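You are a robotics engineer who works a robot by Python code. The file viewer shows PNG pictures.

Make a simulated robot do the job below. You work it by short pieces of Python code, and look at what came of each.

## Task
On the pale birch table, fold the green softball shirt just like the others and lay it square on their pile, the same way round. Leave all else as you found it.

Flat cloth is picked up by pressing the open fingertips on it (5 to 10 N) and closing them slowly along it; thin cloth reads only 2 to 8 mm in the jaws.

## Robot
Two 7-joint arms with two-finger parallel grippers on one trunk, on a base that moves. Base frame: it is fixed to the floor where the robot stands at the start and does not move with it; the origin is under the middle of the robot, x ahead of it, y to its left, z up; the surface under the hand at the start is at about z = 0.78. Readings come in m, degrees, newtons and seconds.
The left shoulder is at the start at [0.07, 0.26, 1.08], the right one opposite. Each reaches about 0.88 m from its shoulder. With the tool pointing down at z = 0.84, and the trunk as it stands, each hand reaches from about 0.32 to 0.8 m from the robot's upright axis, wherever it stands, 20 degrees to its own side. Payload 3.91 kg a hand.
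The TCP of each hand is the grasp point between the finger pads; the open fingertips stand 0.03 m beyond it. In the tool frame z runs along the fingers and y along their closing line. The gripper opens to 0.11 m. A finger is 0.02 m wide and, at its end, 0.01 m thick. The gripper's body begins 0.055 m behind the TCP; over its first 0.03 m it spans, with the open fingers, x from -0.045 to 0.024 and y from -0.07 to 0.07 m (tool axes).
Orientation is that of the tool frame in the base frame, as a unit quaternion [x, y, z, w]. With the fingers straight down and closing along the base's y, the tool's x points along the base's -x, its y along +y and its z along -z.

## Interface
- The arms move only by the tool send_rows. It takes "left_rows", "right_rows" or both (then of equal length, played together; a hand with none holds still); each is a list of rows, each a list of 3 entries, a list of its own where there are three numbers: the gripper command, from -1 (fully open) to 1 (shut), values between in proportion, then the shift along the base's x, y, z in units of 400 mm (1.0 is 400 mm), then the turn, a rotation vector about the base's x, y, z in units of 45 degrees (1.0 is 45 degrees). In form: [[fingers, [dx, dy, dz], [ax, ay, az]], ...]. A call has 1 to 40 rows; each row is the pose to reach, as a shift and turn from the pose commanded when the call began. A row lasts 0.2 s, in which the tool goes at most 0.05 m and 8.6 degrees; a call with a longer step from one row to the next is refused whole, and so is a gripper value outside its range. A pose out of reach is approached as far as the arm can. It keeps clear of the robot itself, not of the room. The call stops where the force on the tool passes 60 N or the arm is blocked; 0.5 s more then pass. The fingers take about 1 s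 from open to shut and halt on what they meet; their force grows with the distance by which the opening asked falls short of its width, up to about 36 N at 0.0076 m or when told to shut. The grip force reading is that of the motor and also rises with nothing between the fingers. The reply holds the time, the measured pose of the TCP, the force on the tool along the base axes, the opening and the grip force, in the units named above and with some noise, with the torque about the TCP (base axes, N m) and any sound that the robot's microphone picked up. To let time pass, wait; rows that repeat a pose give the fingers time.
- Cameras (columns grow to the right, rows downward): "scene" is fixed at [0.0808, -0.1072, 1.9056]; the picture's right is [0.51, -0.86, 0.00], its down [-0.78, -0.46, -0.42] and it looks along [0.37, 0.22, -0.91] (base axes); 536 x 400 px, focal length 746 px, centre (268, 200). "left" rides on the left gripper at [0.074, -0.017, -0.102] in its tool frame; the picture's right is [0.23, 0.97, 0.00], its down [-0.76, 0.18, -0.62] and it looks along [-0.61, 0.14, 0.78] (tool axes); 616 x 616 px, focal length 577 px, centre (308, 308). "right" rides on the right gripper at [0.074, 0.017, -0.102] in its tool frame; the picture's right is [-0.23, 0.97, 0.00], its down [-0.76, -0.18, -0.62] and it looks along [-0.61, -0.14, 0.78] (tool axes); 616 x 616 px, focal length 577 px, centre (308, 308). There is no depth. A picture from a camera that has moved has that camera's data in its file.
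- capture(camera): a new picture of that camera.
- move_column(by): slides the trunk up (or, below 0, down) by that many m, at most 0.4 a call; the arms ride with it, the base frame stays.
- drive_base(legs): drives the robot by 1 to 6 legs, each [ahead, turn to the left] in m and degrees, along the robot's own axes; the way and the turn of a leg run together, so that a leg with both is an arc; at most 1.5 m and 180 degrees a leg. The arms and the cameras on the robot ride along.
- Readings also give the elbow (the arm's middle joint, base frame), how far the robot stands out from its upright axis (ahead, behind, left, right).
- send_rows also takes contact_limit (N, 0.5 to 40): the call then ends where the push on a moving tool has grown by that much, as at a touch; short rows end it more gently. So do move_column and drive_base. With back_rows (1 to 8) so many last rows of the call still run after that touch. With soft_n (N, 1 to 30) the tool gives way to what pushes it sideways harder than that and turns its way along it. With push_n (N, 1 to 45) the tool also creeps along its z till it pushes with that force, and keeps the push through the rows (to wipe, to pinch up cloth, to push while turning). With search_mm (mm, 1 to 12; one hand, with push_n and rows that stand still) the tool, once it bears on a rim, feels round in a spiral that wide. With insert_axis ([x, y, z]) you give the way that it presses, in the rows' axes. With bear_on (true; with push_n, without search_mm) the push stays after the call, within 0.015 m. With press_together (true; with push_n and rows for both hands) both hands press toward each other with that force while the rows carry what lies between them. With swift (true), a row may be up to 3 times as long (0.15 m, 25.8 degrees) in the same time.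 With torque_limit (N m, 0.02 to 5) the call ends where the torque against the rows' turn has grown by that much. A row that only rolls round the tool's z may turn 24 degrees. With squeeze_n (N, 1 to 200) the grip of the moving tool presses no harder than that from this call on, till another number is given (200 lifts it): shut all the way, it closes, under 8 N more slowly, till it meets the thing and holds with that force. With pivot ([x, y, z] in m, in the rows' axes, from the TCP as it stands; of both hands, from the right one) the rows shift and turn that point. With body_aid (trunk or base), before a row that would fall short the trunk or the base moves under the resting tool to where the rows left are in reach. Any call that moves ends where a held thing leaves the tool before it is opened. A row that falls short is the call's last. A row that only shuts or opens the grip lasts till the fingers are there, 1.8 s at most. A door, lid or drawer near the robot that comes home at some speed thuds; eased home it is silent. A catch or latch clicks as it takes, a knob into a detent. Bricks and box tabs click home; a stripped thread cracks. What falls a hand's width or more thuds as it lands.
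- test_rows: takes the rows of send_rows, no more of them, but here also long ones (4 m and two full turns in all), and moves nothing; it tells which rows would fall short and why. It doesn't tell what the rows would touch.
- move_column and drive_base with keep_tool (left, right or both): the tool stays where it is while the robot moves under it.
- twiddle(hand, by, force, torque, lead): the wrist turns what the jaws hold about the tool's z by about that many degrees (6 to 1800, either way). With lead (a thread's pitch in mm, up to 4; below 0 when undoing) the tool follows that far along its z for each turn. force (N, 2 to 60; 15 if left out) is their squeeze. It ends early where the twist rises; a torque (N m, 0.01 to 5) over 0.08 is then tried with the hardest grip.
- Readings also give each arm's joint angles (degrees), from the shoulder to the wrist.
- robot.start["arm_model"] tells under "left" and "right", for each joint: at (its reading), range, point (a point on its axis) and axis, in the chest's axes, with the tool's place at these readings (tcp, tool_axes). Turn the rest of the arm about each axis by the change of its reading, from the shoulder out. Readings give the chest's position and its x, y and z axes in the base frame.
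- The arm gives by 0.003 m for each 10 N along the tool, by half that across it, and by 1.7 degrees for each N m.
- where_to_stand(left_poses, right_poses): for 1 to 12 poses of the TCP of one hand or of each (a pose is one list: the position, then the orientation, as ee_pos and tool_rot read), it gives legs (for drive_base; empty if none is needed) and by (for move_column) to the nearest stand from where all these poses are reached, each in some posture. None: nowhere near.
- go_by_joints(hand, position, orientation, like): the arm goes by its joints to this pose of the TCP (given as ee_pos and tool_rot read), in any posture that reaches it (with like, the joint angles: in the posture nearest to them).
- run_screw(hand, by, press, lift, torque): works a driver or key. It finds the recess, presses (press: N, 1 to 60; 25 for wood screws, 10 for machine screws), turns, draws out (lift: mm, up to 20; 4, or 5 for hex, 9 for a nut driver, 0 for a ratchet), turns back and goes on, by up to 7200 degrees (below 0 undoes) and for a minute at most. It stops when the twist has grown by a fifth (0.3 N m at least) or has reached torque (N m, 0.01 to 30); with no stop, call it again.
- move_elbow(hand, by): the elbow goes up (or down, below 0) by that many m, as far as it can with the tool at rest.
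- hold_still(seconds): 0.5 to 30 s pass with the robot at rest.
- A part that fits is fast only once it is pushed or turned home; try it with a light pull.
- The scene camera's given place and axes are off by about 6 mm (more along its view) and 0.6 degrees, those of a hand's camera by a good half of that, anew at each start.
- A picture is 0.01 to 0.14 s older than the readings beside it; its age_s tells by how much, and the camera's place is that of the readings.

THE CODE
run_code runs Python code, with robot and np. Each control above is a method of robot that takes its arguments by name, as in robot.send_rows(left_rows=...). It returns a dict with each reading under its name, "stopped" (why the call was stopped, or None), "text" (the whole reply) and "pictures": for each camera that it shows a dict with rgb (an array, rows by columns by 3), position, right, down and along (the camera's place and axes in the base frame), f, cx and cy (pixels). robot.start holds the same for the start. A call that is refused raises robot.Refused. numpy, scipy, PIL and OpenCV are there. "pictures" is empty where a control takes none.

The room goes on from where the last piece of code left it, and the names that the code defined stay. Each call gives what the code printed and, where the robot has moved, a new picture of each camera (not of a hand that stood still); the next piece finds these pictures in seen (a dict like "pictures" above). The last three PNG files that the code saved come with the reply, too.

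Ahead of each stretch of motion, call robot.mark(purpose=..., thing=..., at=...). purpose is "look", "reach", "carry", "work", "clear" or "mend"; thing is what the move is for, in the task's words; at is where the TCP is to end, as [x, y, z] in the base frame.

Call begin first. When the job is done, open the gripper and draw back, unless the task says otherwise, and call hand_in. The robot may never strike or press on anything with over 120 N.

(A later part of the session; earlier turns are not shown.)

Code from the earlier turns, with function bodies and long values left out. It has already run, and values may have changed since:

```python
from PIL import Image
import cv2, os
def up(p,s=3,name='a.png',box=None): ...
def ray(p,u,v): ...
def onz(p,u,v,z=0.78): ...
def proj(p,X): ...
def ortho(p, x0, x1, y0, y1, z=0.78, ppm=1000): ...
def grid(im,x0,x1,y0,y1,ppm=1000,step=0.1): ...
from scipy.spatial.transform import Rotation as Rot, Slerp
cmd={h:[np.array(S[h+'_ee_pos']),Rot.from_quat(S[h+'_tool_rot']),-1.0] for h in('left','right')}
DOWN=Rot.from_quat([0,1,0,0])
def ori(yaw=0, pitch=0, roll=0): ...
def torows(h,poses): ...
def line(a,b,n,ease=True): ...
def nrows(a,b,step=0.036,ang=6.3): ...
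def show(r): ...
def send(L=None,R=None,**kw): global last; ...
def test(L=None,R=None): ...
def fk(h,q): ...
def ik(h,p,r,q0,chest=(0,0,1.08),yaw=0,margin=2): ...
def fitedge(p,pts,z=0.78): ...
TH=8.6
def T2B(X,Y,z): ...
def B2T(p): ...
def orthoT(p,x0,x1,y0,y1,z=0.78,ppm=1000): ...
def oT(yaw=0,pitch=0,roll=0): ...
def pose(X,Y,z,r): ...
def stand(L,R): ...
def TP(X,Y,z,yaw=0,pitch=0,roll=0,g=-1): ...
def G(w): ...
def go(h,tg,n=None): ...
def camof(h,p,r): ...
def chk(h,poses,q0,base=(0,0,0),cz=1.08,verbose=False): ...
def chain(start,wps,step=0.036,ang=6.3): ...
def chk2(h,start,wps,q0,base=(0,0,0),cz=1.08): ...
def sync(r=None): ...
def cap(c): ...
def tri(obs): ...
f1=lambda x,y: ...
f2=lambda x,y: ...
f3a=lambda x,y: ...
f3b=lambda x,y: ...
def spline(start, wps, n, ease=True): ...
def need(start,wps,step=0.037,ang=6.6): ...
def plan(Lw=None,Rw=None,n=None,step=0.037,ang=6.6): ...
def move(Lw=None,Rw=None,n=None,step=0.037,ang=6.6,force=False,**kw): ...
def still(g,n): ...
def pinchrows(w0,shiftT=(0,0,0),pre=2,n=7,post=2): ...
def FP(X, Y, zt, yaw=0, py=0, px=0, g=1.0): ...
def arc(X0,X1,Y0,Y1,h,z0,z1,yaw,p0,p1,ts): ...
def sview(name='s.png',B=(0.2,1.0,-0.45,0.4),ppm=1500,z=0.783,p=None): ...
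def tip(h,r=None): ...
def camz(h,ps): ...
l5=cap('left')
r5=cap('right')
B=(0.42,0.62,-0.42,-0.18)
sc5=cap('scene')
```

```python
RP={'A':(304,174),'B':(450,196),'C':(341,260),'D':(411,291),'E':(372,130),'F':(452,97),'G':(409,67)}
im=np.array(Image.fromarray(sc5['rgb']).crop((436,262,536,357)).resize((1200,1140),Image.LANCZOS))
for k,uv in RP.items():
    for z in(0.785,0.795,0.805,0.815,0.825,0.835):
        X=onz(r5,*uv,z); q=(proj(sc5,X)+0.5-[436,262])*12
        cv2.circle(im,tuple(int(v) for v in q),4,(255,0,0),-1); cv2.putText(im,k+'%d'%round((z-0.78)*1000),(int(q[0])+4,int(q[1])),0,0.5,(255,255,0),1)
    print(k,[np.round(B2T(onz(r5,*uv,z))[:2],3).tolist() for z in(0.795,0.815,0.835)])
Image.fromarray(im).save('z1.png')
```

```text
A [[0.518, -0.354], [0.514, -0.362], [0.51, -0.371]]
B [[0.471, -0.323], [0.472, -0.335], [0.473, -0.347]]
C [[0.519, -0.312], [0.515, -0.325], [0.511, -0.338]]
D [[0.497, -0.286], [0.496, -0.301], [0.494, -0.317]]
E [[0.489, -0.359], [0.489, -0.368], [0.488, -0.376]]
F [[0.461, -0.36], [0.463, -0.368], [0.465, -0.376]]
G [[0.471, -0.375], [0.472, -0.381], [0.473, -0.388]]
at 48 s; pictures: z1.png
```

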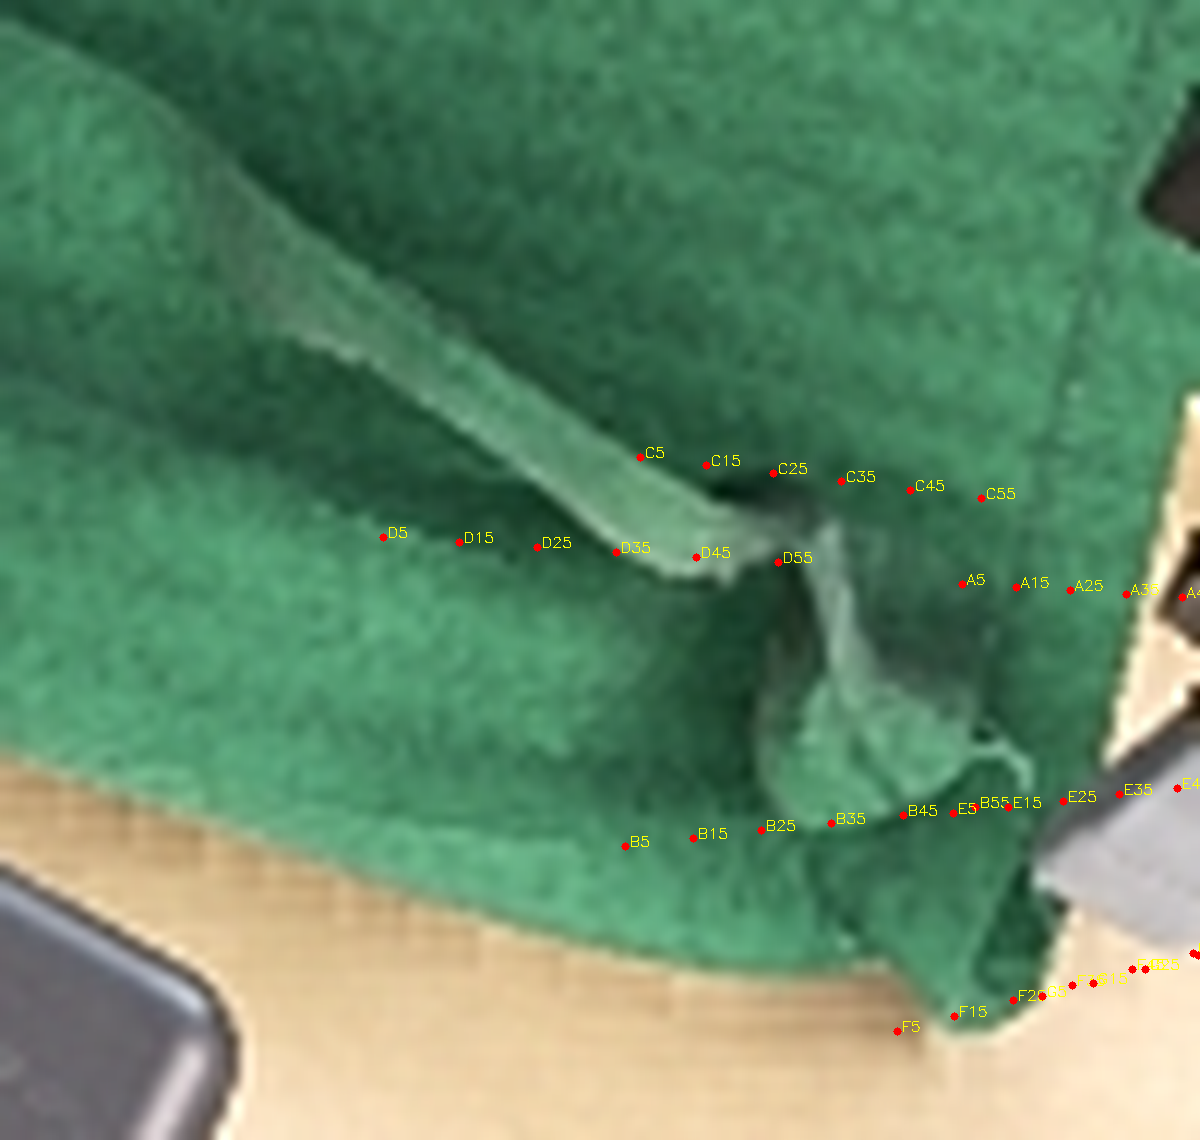

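```python
g2=G(0.016)
Rw=[FP(0.485,-0.28,0.845,115,-8,g=g2),FP(0.478,-0.255,0.80,127,-8,g=g2)]
Lw=[FP(0.54,0.13,0.85,-90,0,g=G(0.05))]
r=move(Lw,Rw)
if r:
    r=move(None,[FP(0.483,-0.262,0.79,127,-8,g=g2),FP(0.53,-0.325,0.789,127,-8,g=g2),FP(0.572,-0.38,0.789,127,-8,g=g2),FP(0.58,-0.392,0.83,127,-8,g=g2)],n=16)
    p=sview(B=(0.38,0.72,-0.42,0.0),ppm=3000)
```

```text
NOT MOVED left hand would fall short: row 8, 9, 10, 11, 12, 13, 14 (row 8: joint 3, 4 at its end (1 is at the shoulder); short by 0.009 m and 8.0 degrees; the last pose is in reach with the trunk moved by 0.1 m; with body_aid the robot looks for a place from which the rows are in reach)
at 48 s; pictures: scene
```

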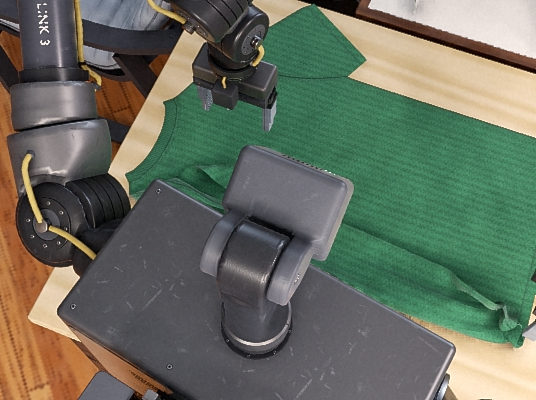

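```python
robot.mark(purpose='mend',thing='hem corner of the green softball shirt',at=FP(0.58,-0.392,0.83,127,-8)[0].round(3).tolist())
r=move(None,Rw)
if r:
    r=move(None,[FP(0.483,-0.262,0.79,127,-8,g=g2),FP(0.53,-0.325,0.789,127,-8,g=g2),FP(0.572,-0.38,0.789,127,-8,g=g2),FP(0.58,-0.392,0.83,127,-8,g=g2)],n=16)
    p=sview(B=(0.38,0.72,-0.42,0.0),ppm=3000)
```

```text
left [0.5705 0.2379 0.9602] [ 0.997  0.076 -0.001 -0.002] F [-0.1, 0.1, 0.2] w 0.0884 gf 0.0 J [128.0, 35.9, -117.0, 139.4, -65.2, 17.5, 18.8] elb [0.527, 0.459, 1.308]
right [ 0.5138 -0.1804  0.8299] [ 0.924 -0.377 -0.06   0.036] F [0.3, -0.1, 0.2] w 0.0161 gf 0.0 J [105.7, 21.0, -120.0, 139.8, -61.0, -0.3, 67.2] elb [0.617, -0.371, 1.204]
stopped None t 50.0 base [0.1936, 0.0038, -0.2] chest [0.1938, -0.0003, 1.1205]
left [0.5704 0.2381 0.9602] [ 0.997  0.076 -0.001 -0.002] F [-0.1, -0.2, 0.1] w 0.0884 gf 0.1 J [128.2, 35.9, -116.9, 139.3, -65.2, 17.8, 18.8] elb [0.526, 0.459, 1.308]
right [ 0.6358 -0.3004  0.8598] [ 0.923 -0.378 -0.06   0.036] F [0.0, 0.3, -0.5] w 0.0161 gf 0.1 J [112.9, 38.8, -125.7, 117.0, -67.1, 13.9, 28.0] elb [0.556, -0.478, 1.223]
stopped None t 53.6 base [0.1936, 0.0038, -0.2] chest [0.1937, -0.0001, 1.119]
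at 54 s; pictures: scene, right, s.png
```

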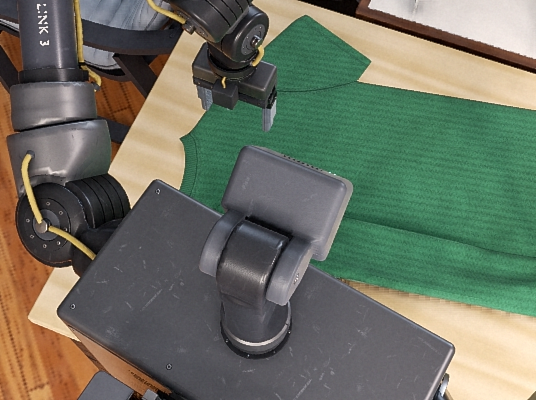

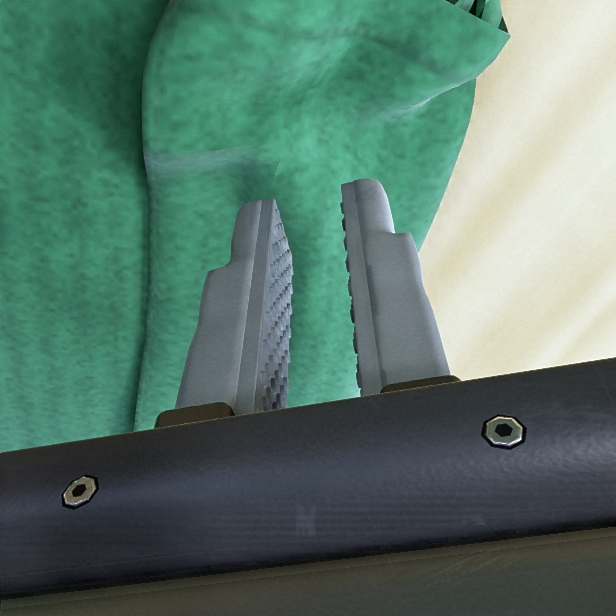

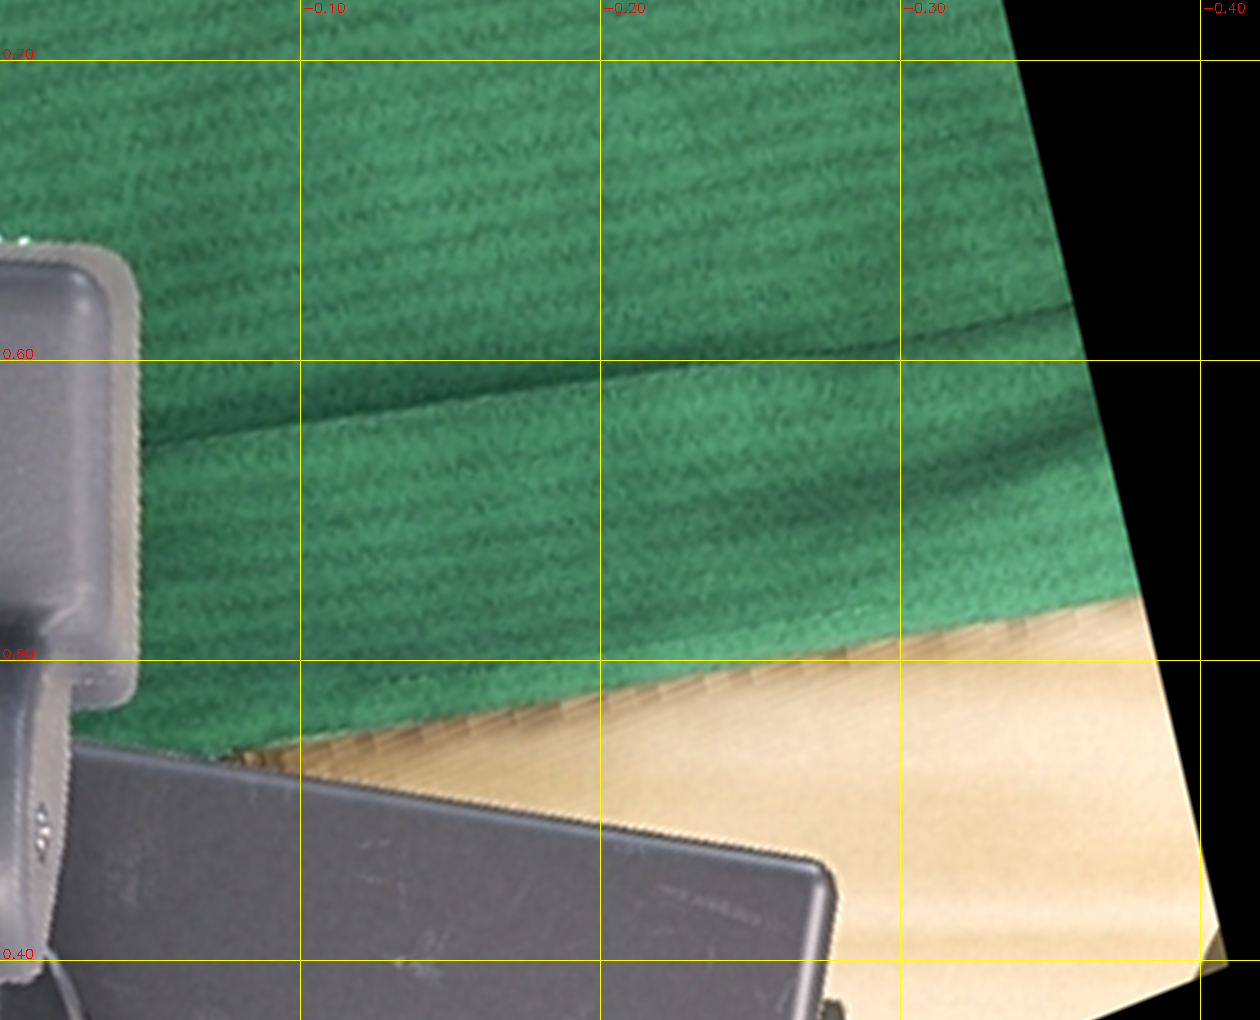

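```python
B=(0.25,1.0,-0.6,0.4)
p=cap('scene'); r6=cap('right'); l6=cap('left')
a=orthoT(p,*B,z=0.783,ppm=1400); b=orthoT(r6,*B,z=0.787,ppm=1400); m=a.copy(); k=a.sum(-1)==0; m[k]=b[k]
Image.fromarray(grid(m,*B,ppm=1400)).save('s.png')
B=(0.38,0.72,-0.12,0.32)
Image.fromarray(grid(orthoT(l6,*B,z=0.79,ppm=3000),*B,ppm=3000,step=0.05)).save('ol.png')
B=(0.45,0.72,-0.52,-0.22)
Image.fromarray(grid(orthoT(r6,*B,z=0.79,ppm=3500),*B,ppm=3500,step=0.05)).save('or.png')
```

```text
at 54 s; pictures: s.png, ol.png, or.png
```

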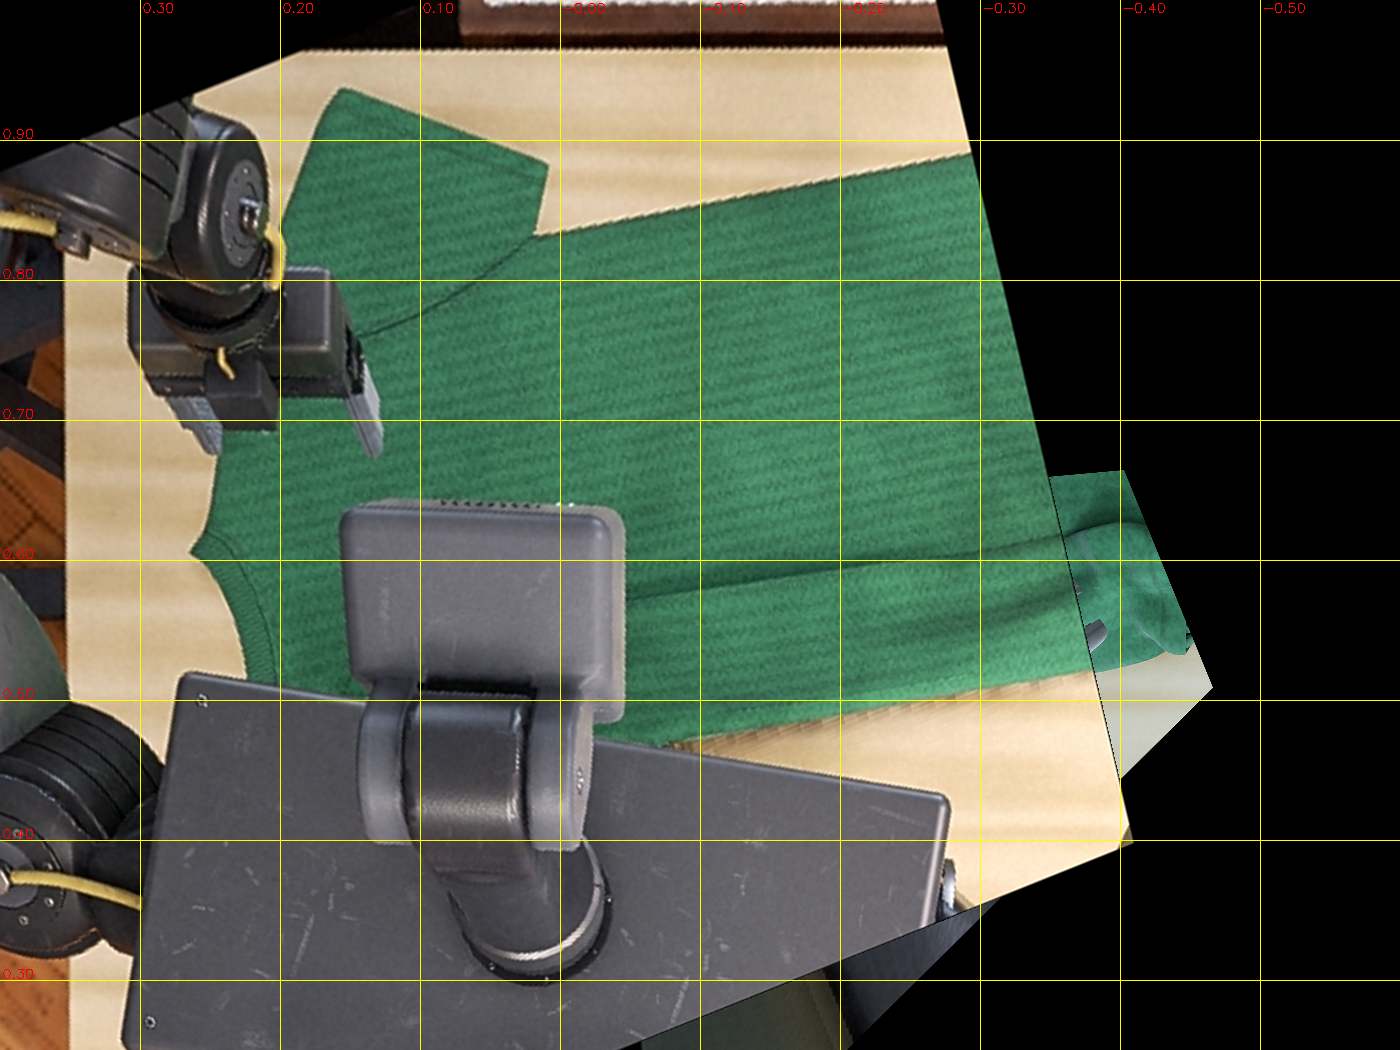

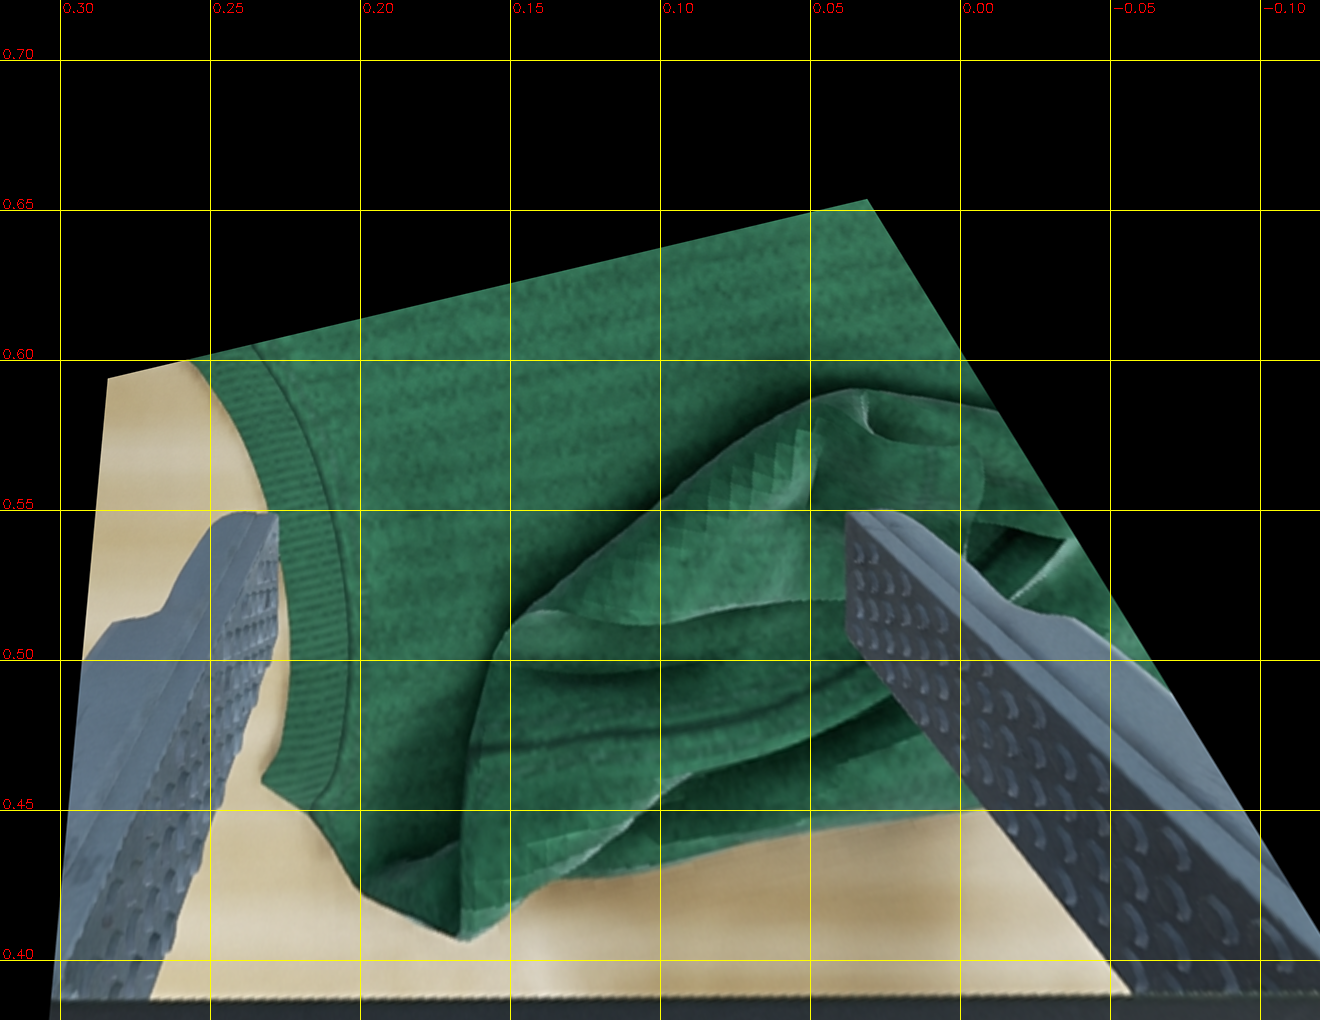

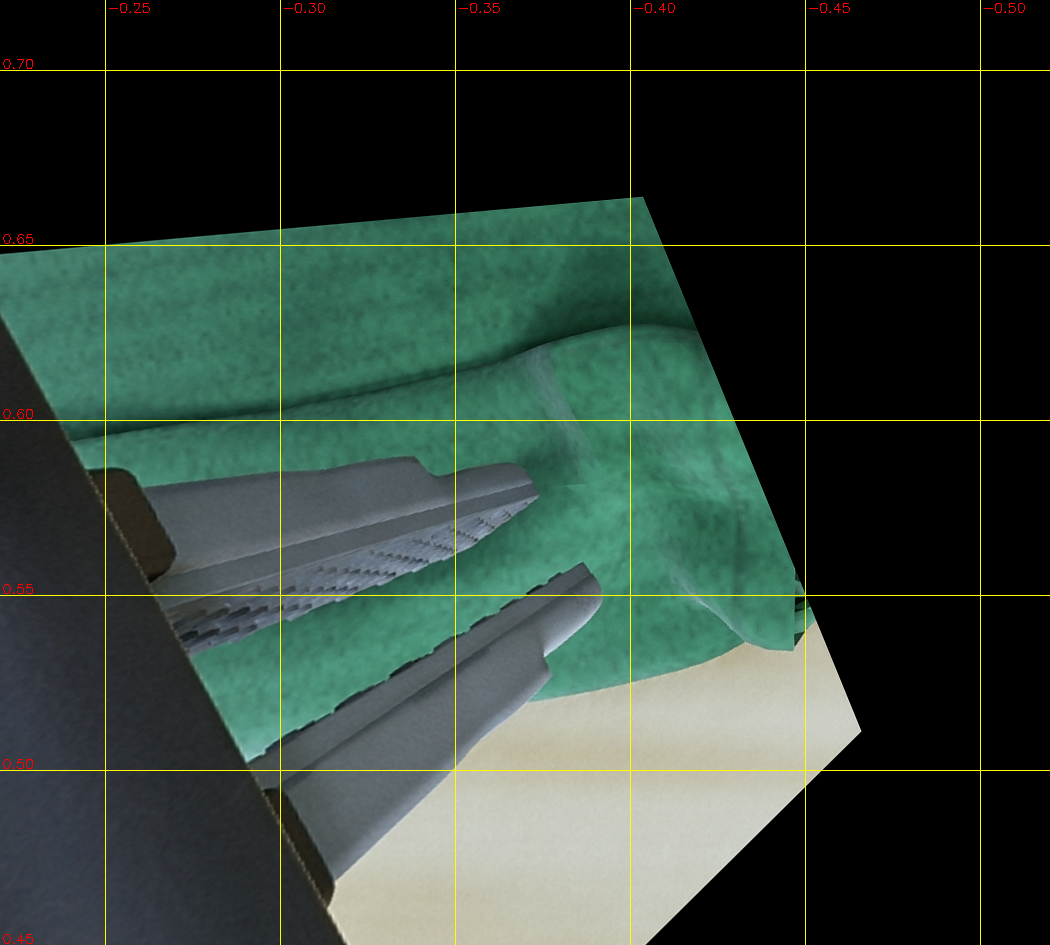

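```python
O=np.array([0.533,0.248]); PH=11.0
def S2T(a,b):
    c,s=np.cos(np.radians(PH)),np.sin(np.radians(PH)); return O+np.array([c*a-s*b,s*a+c*b])
def T2S(X,Y):
    c,s=np.cos(np.radians(PH)),np.sin(np.radians(PH)); d=np.array([X,Y])-O; return np.array([c*d[0]+s*d[1],-s*d[0]+c*d[1]])
def inS(p,O_,ph):
    q=dict(p); R=Rot.from_euler('z',-ph,degrees=True)
    q['position']=R.apply(B2T(p['position'])-np.r_[O_,0])
    for k in('right','down','along'): q[k]=R.apply(B2T(p[k]))
    return q
A5=inS(l5,(0.5865,0.3215),0); A6=inS(l6,O,PH)
B=(-0.17,0.06,-0.33,0.02)
ims=[grid(ortho(q,*B,z=0.783,ppm=4000),*B,ppm=4000,step=0.05) for q in(A5,A6)]
Image.fromarray(ims[0]).save('z1.png'); Image.fromarray(ims[1]).save('z2.png')
print(A5['position'],A6['position'])
```

```text
[ 0.08670365 -0.15408539  1.062     ] [ 0.12238547 -0.10548011  1.0616    ]
at 54 s; pictures: z1.png, z2.png
```

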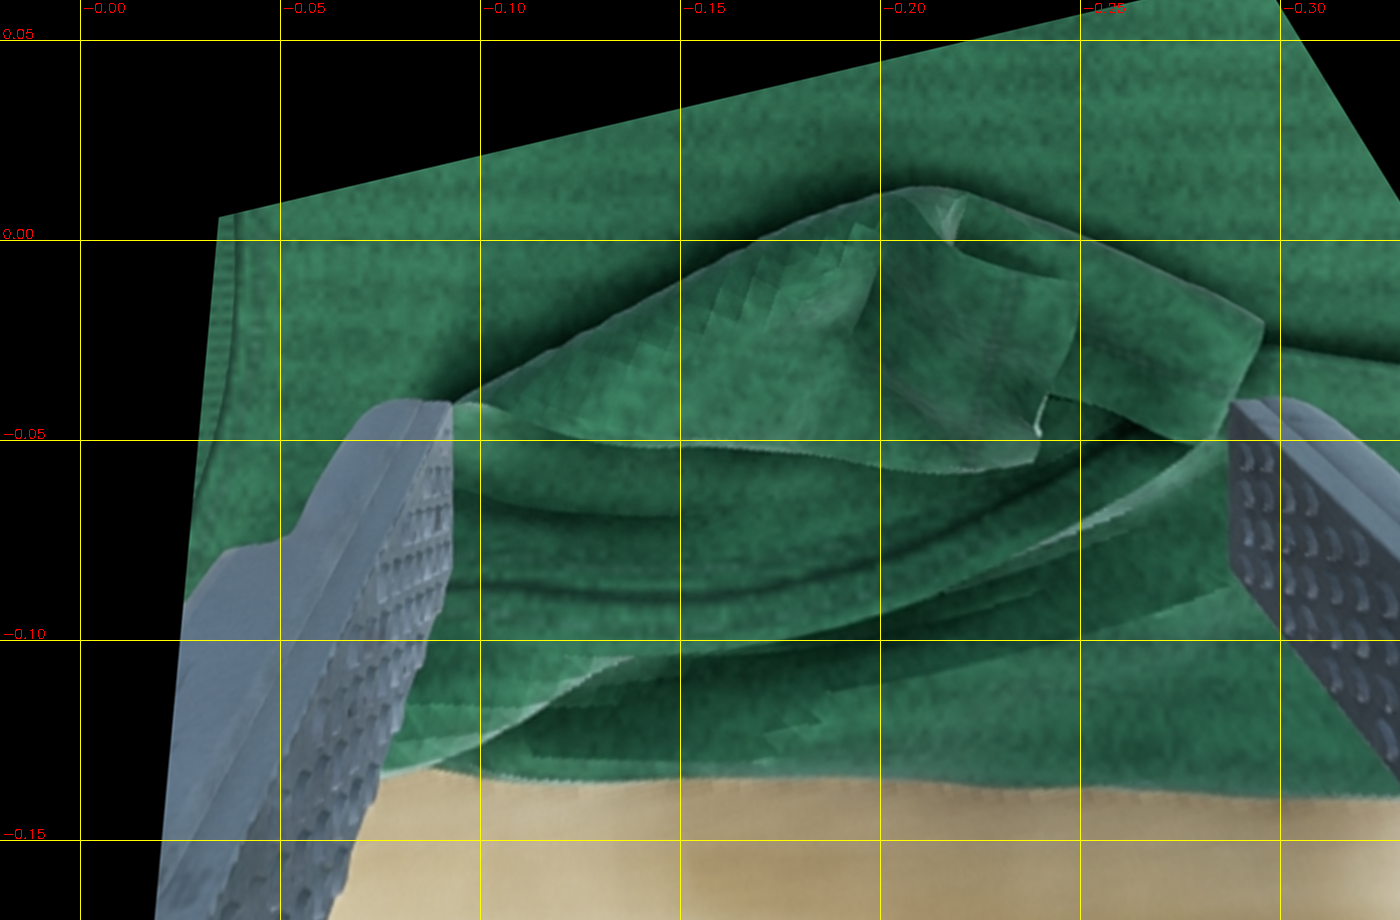

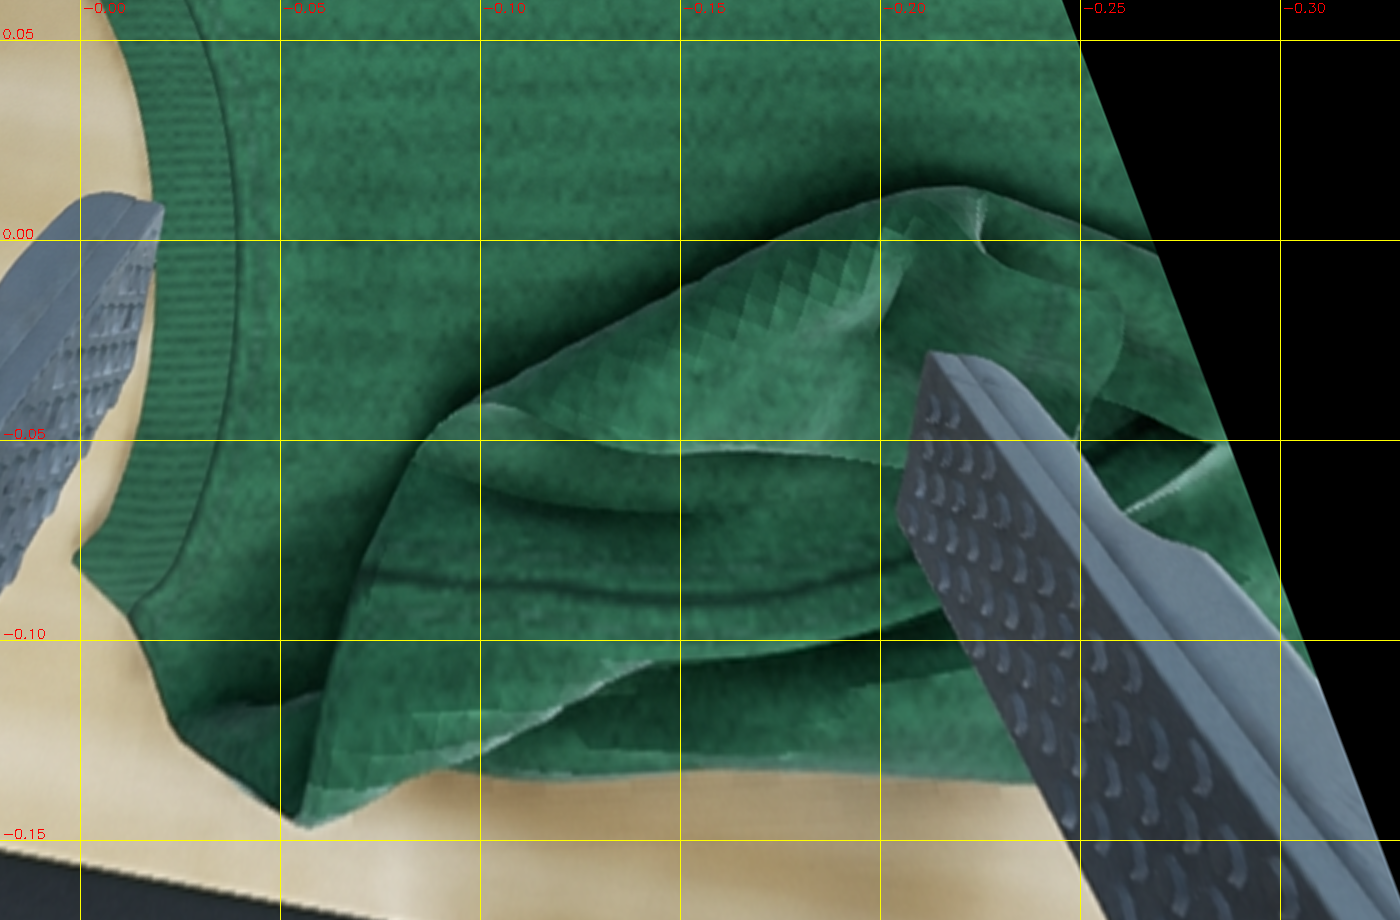

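```python
def SP(a,b,zt,yaw=0,pa=0,pb=0,g=1.0,lean=None):
    # fingertip pose in shirt axes; lean=(deg,dir_deg): fingers point toward that direction (shirt axes)
    X,Y=S2T(a,b); Rs=Rot.from_euler('z',TH+PH,degrees=True)
    if lean is None: Rl=Rot.from_euler('y',-pa,degrees=True)*Rot.from_euler('x',pb,degrees=True)
    else:
        d=np.radians(lean[1]); Rl=Rot.from_rotvec(np.radians(lean[0])*np.array([np.sin(d),-np.cos(d),0]))
    r=Rs*Rl*Rot.from_euler('z',yaw,degrees=True)*DOWN
    return (T2B(X,Y,zt)-r.apply([0,0,0.03]),r,g)
def tipS(h): t=tip(h); return np.round(np.r_[T2S(t[0],t[1]),t[2]],4)
def hview(h,B,z=0.79,ppm=4000,name=None,p=None):
    p=p or cap(h); Image.fromarray(grid(ortho(inS(p,O,PH),*B,z=z,ppm=ppm),*B,ppm=ppm,step=0.05)).save(name or h+'.png'); return p
g45=G(0.05)
robot.mark(purpose='mend',thing='near sleeve of the green softball shirt',at=SP(-0.028,-0.228,0.80,-180)[0].round(3).tolist())
r=move([SP(-0.028,-0.228,0.838,-180,g=g45)],None)
l7=hview('left',(-0.12,0.06,-0.33,-0.12),z=0.783,ppm=5000)
print(inS(l7,O,PH)['position'])
```

```text
left [0.5395 0.1004 0.8676] [ 0.985  0.173  0.001 -0.002] F [-0.1, -0.1, 0.3] w 0.0497 gf 0.0 J [112.8, 8.0, -115.4, 135.8, -59.2, 1.2, 52.9] elb [0.618, 0.285, 1.254]
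right [ 0.6358 -0.3002  0.8596] [ 0.924 -0.377 -0.06   0.036] F [0.2, -0.3, 0.0] w 0.0161 gf 0.1 J [112.7, 38.7, -125.7, 116.9, -67.0, 13.8, 28.0] elb [0.557, -0.478, 1.224]
stopped None t 55.2 base [0.1936, 0.0038, -0.2] chest [0.1937, 0.0, 1.1202]
[ 0.04478359 -0.21042947  0.9693    ]
at 55 s; pictures: scene, left, left.png
```

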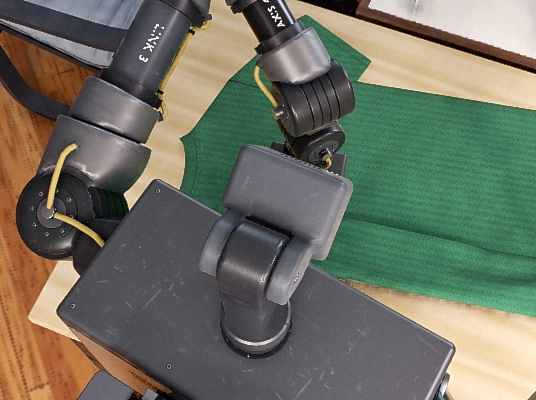

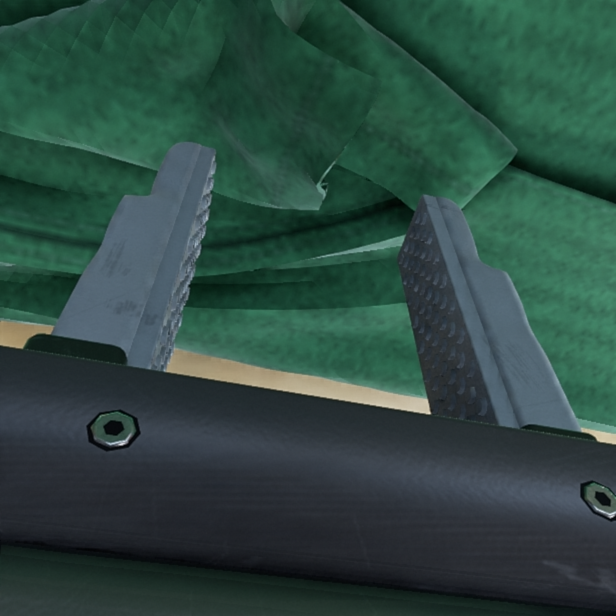

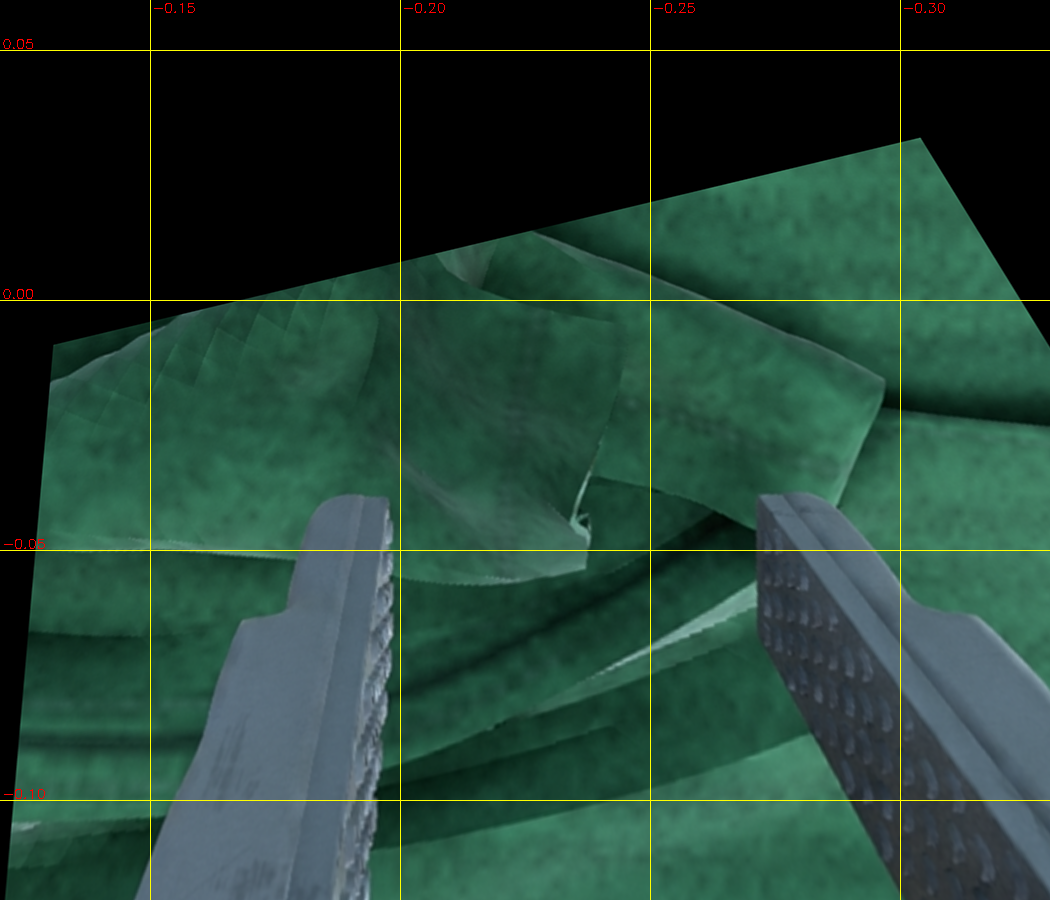

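```python
a0,b0=-0.027,-0.228
L=spline(cmd['left'],[SP(a0,b0,0.802,-180,g=g45)],3)+[SP(a0,b0,0.802,-180,g=G(w)) for w in(0.038,0.026,0.014,0,0,0)]
L+=spline(L[-1],[SP(0.0,-0.222,0.835,-205,lean=(12,150))],5)
t=test(L); print(t)
if t.startswith('every'):
    r=send(L); show(r)
```

```text
every row is in reach
left [0.57   0.1146 0.8645] [ 0.994 -0.045 -0.103 -0.012] F [0.0, 0.0, 0.1] w 0.0048 gf 5.6 J [110.9, 12.8, -118.0, 122.9, -58.4, 17.0, 11.7] elb [0.62, 0.317, 1.241]
right [ 0.6358 -0.3005  0.8594] [ 0.923 -0.378 -0.06   0.036] F [0.1, 0.1, -0.3] w 0.0161 gf 0.0 J [112.7, 38.7, -125.7, 116.9, -67.0, 13.8, 28.0] elb [0.557, -0.478, 1.224]
stopped None t 64.3 base [0.1936, 0.0038, -0.2] chest [0.1939, -0.0003, 1.1206]
at 64 s; pictures: scene, left
```

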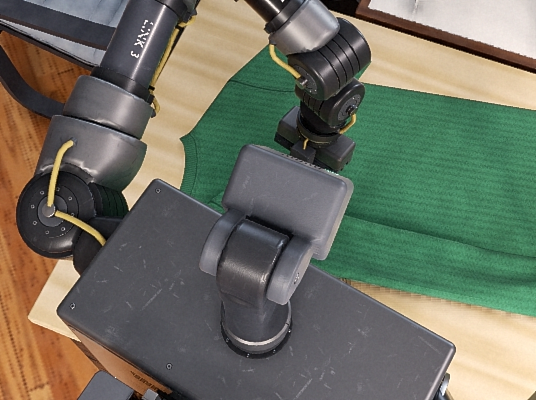

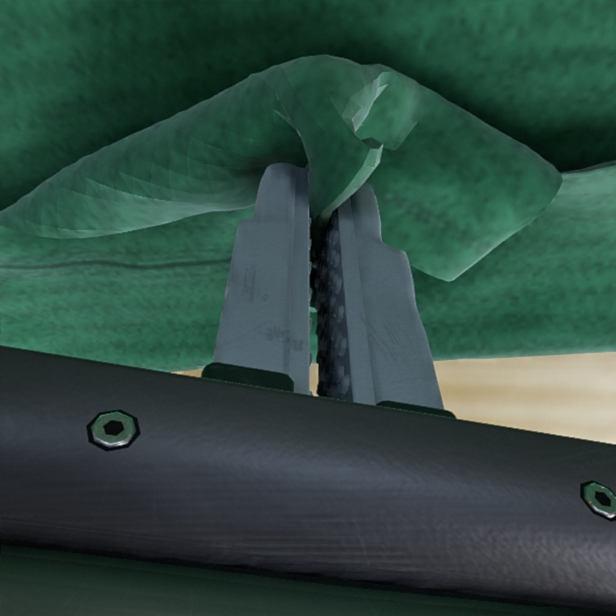

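```python
r=move([SP(0.045,-0.208,0.842,-255,lean=(30,148)),SP(0.085,-0.192,0.808,-302,lean=(45,148))],None)
p=sview(B=(0.45,0.95,-0.2,0.32),ppm=2400)
```

```text
left [0.6545 0.1669 0.8298] [-0.578  0.721  0.3   -0.238] F [0.2, -0.4, 0.5] w 0.0046 gf 5.0 J [102.9, -4.1, -147.3, 73.9, -67.8, 66.4, -133.2] elb [0.637, 0.2161, 1.179]
right [ 0.6359 -0.3008  0.8593] [ 0.923 -0.378 -0.06   0.036] F [0.1, 0.1, -0.1] w 0.0161 gf 0.1 J [112.6, 38.7, -125.7, 116.9, -67.0, 13.7, 28.0] elb [0.557, -0.478, 1.224]
stopped None t 68.2 base [0.1936, 0.0038, -0.2] chest [0.1939, -0.0008, 1.1209]
at 68 s; pictures: scene, left, s.png
```

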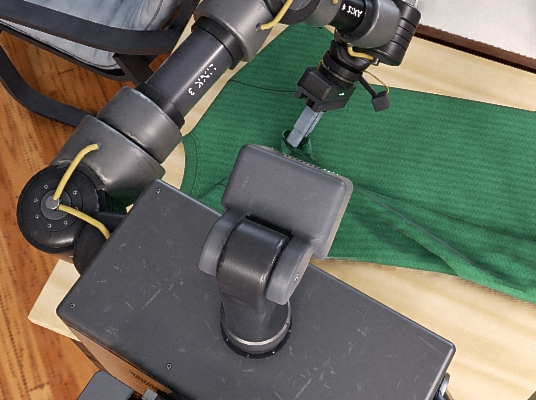

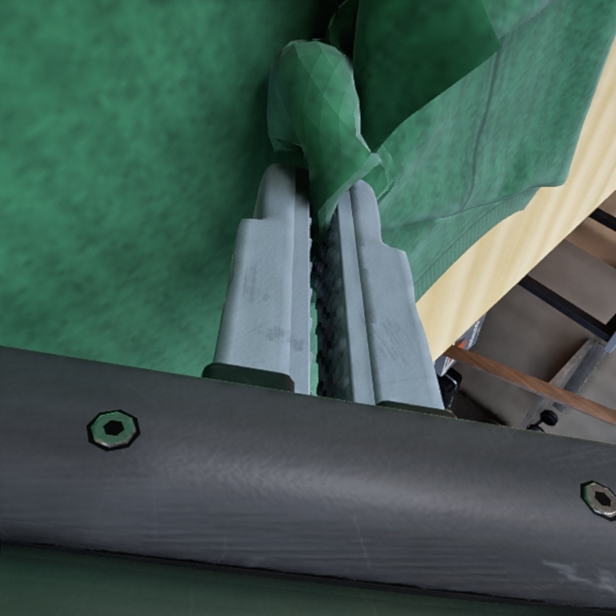

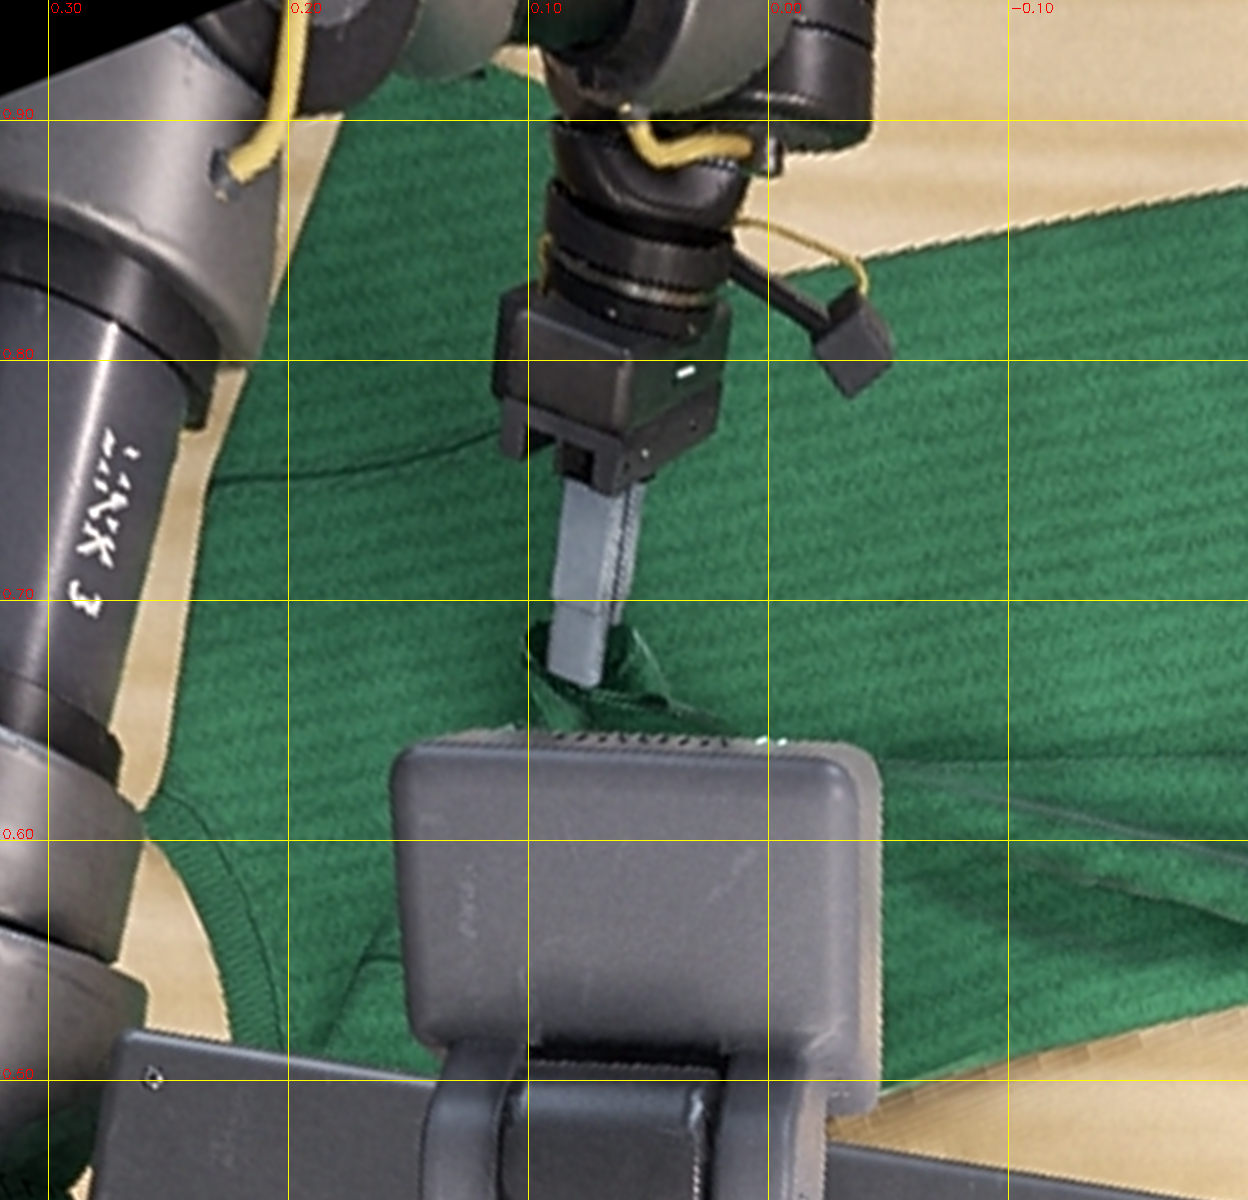

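```python
def ssview(B=(-0.25,0.42,-0.75,0.08),ppm=1800,p=None,name='s.png',z=0.785):
    p=p or cap('scene'); Image.fromarray(grid(ortho(inS(p,O,PH),*B,z=z,ppm=ppm),*B,ppm=ppm)).save(name); return p
p=ssview(); l8=cap('left'); r8=cap('right'); up(l8,2.4,'l.png',(150,0,616,400)); Image.fromarray(r8['rgb']).save('r.png')
```

```text
at 68 s; pictures: s.png, l.png, r.png
```

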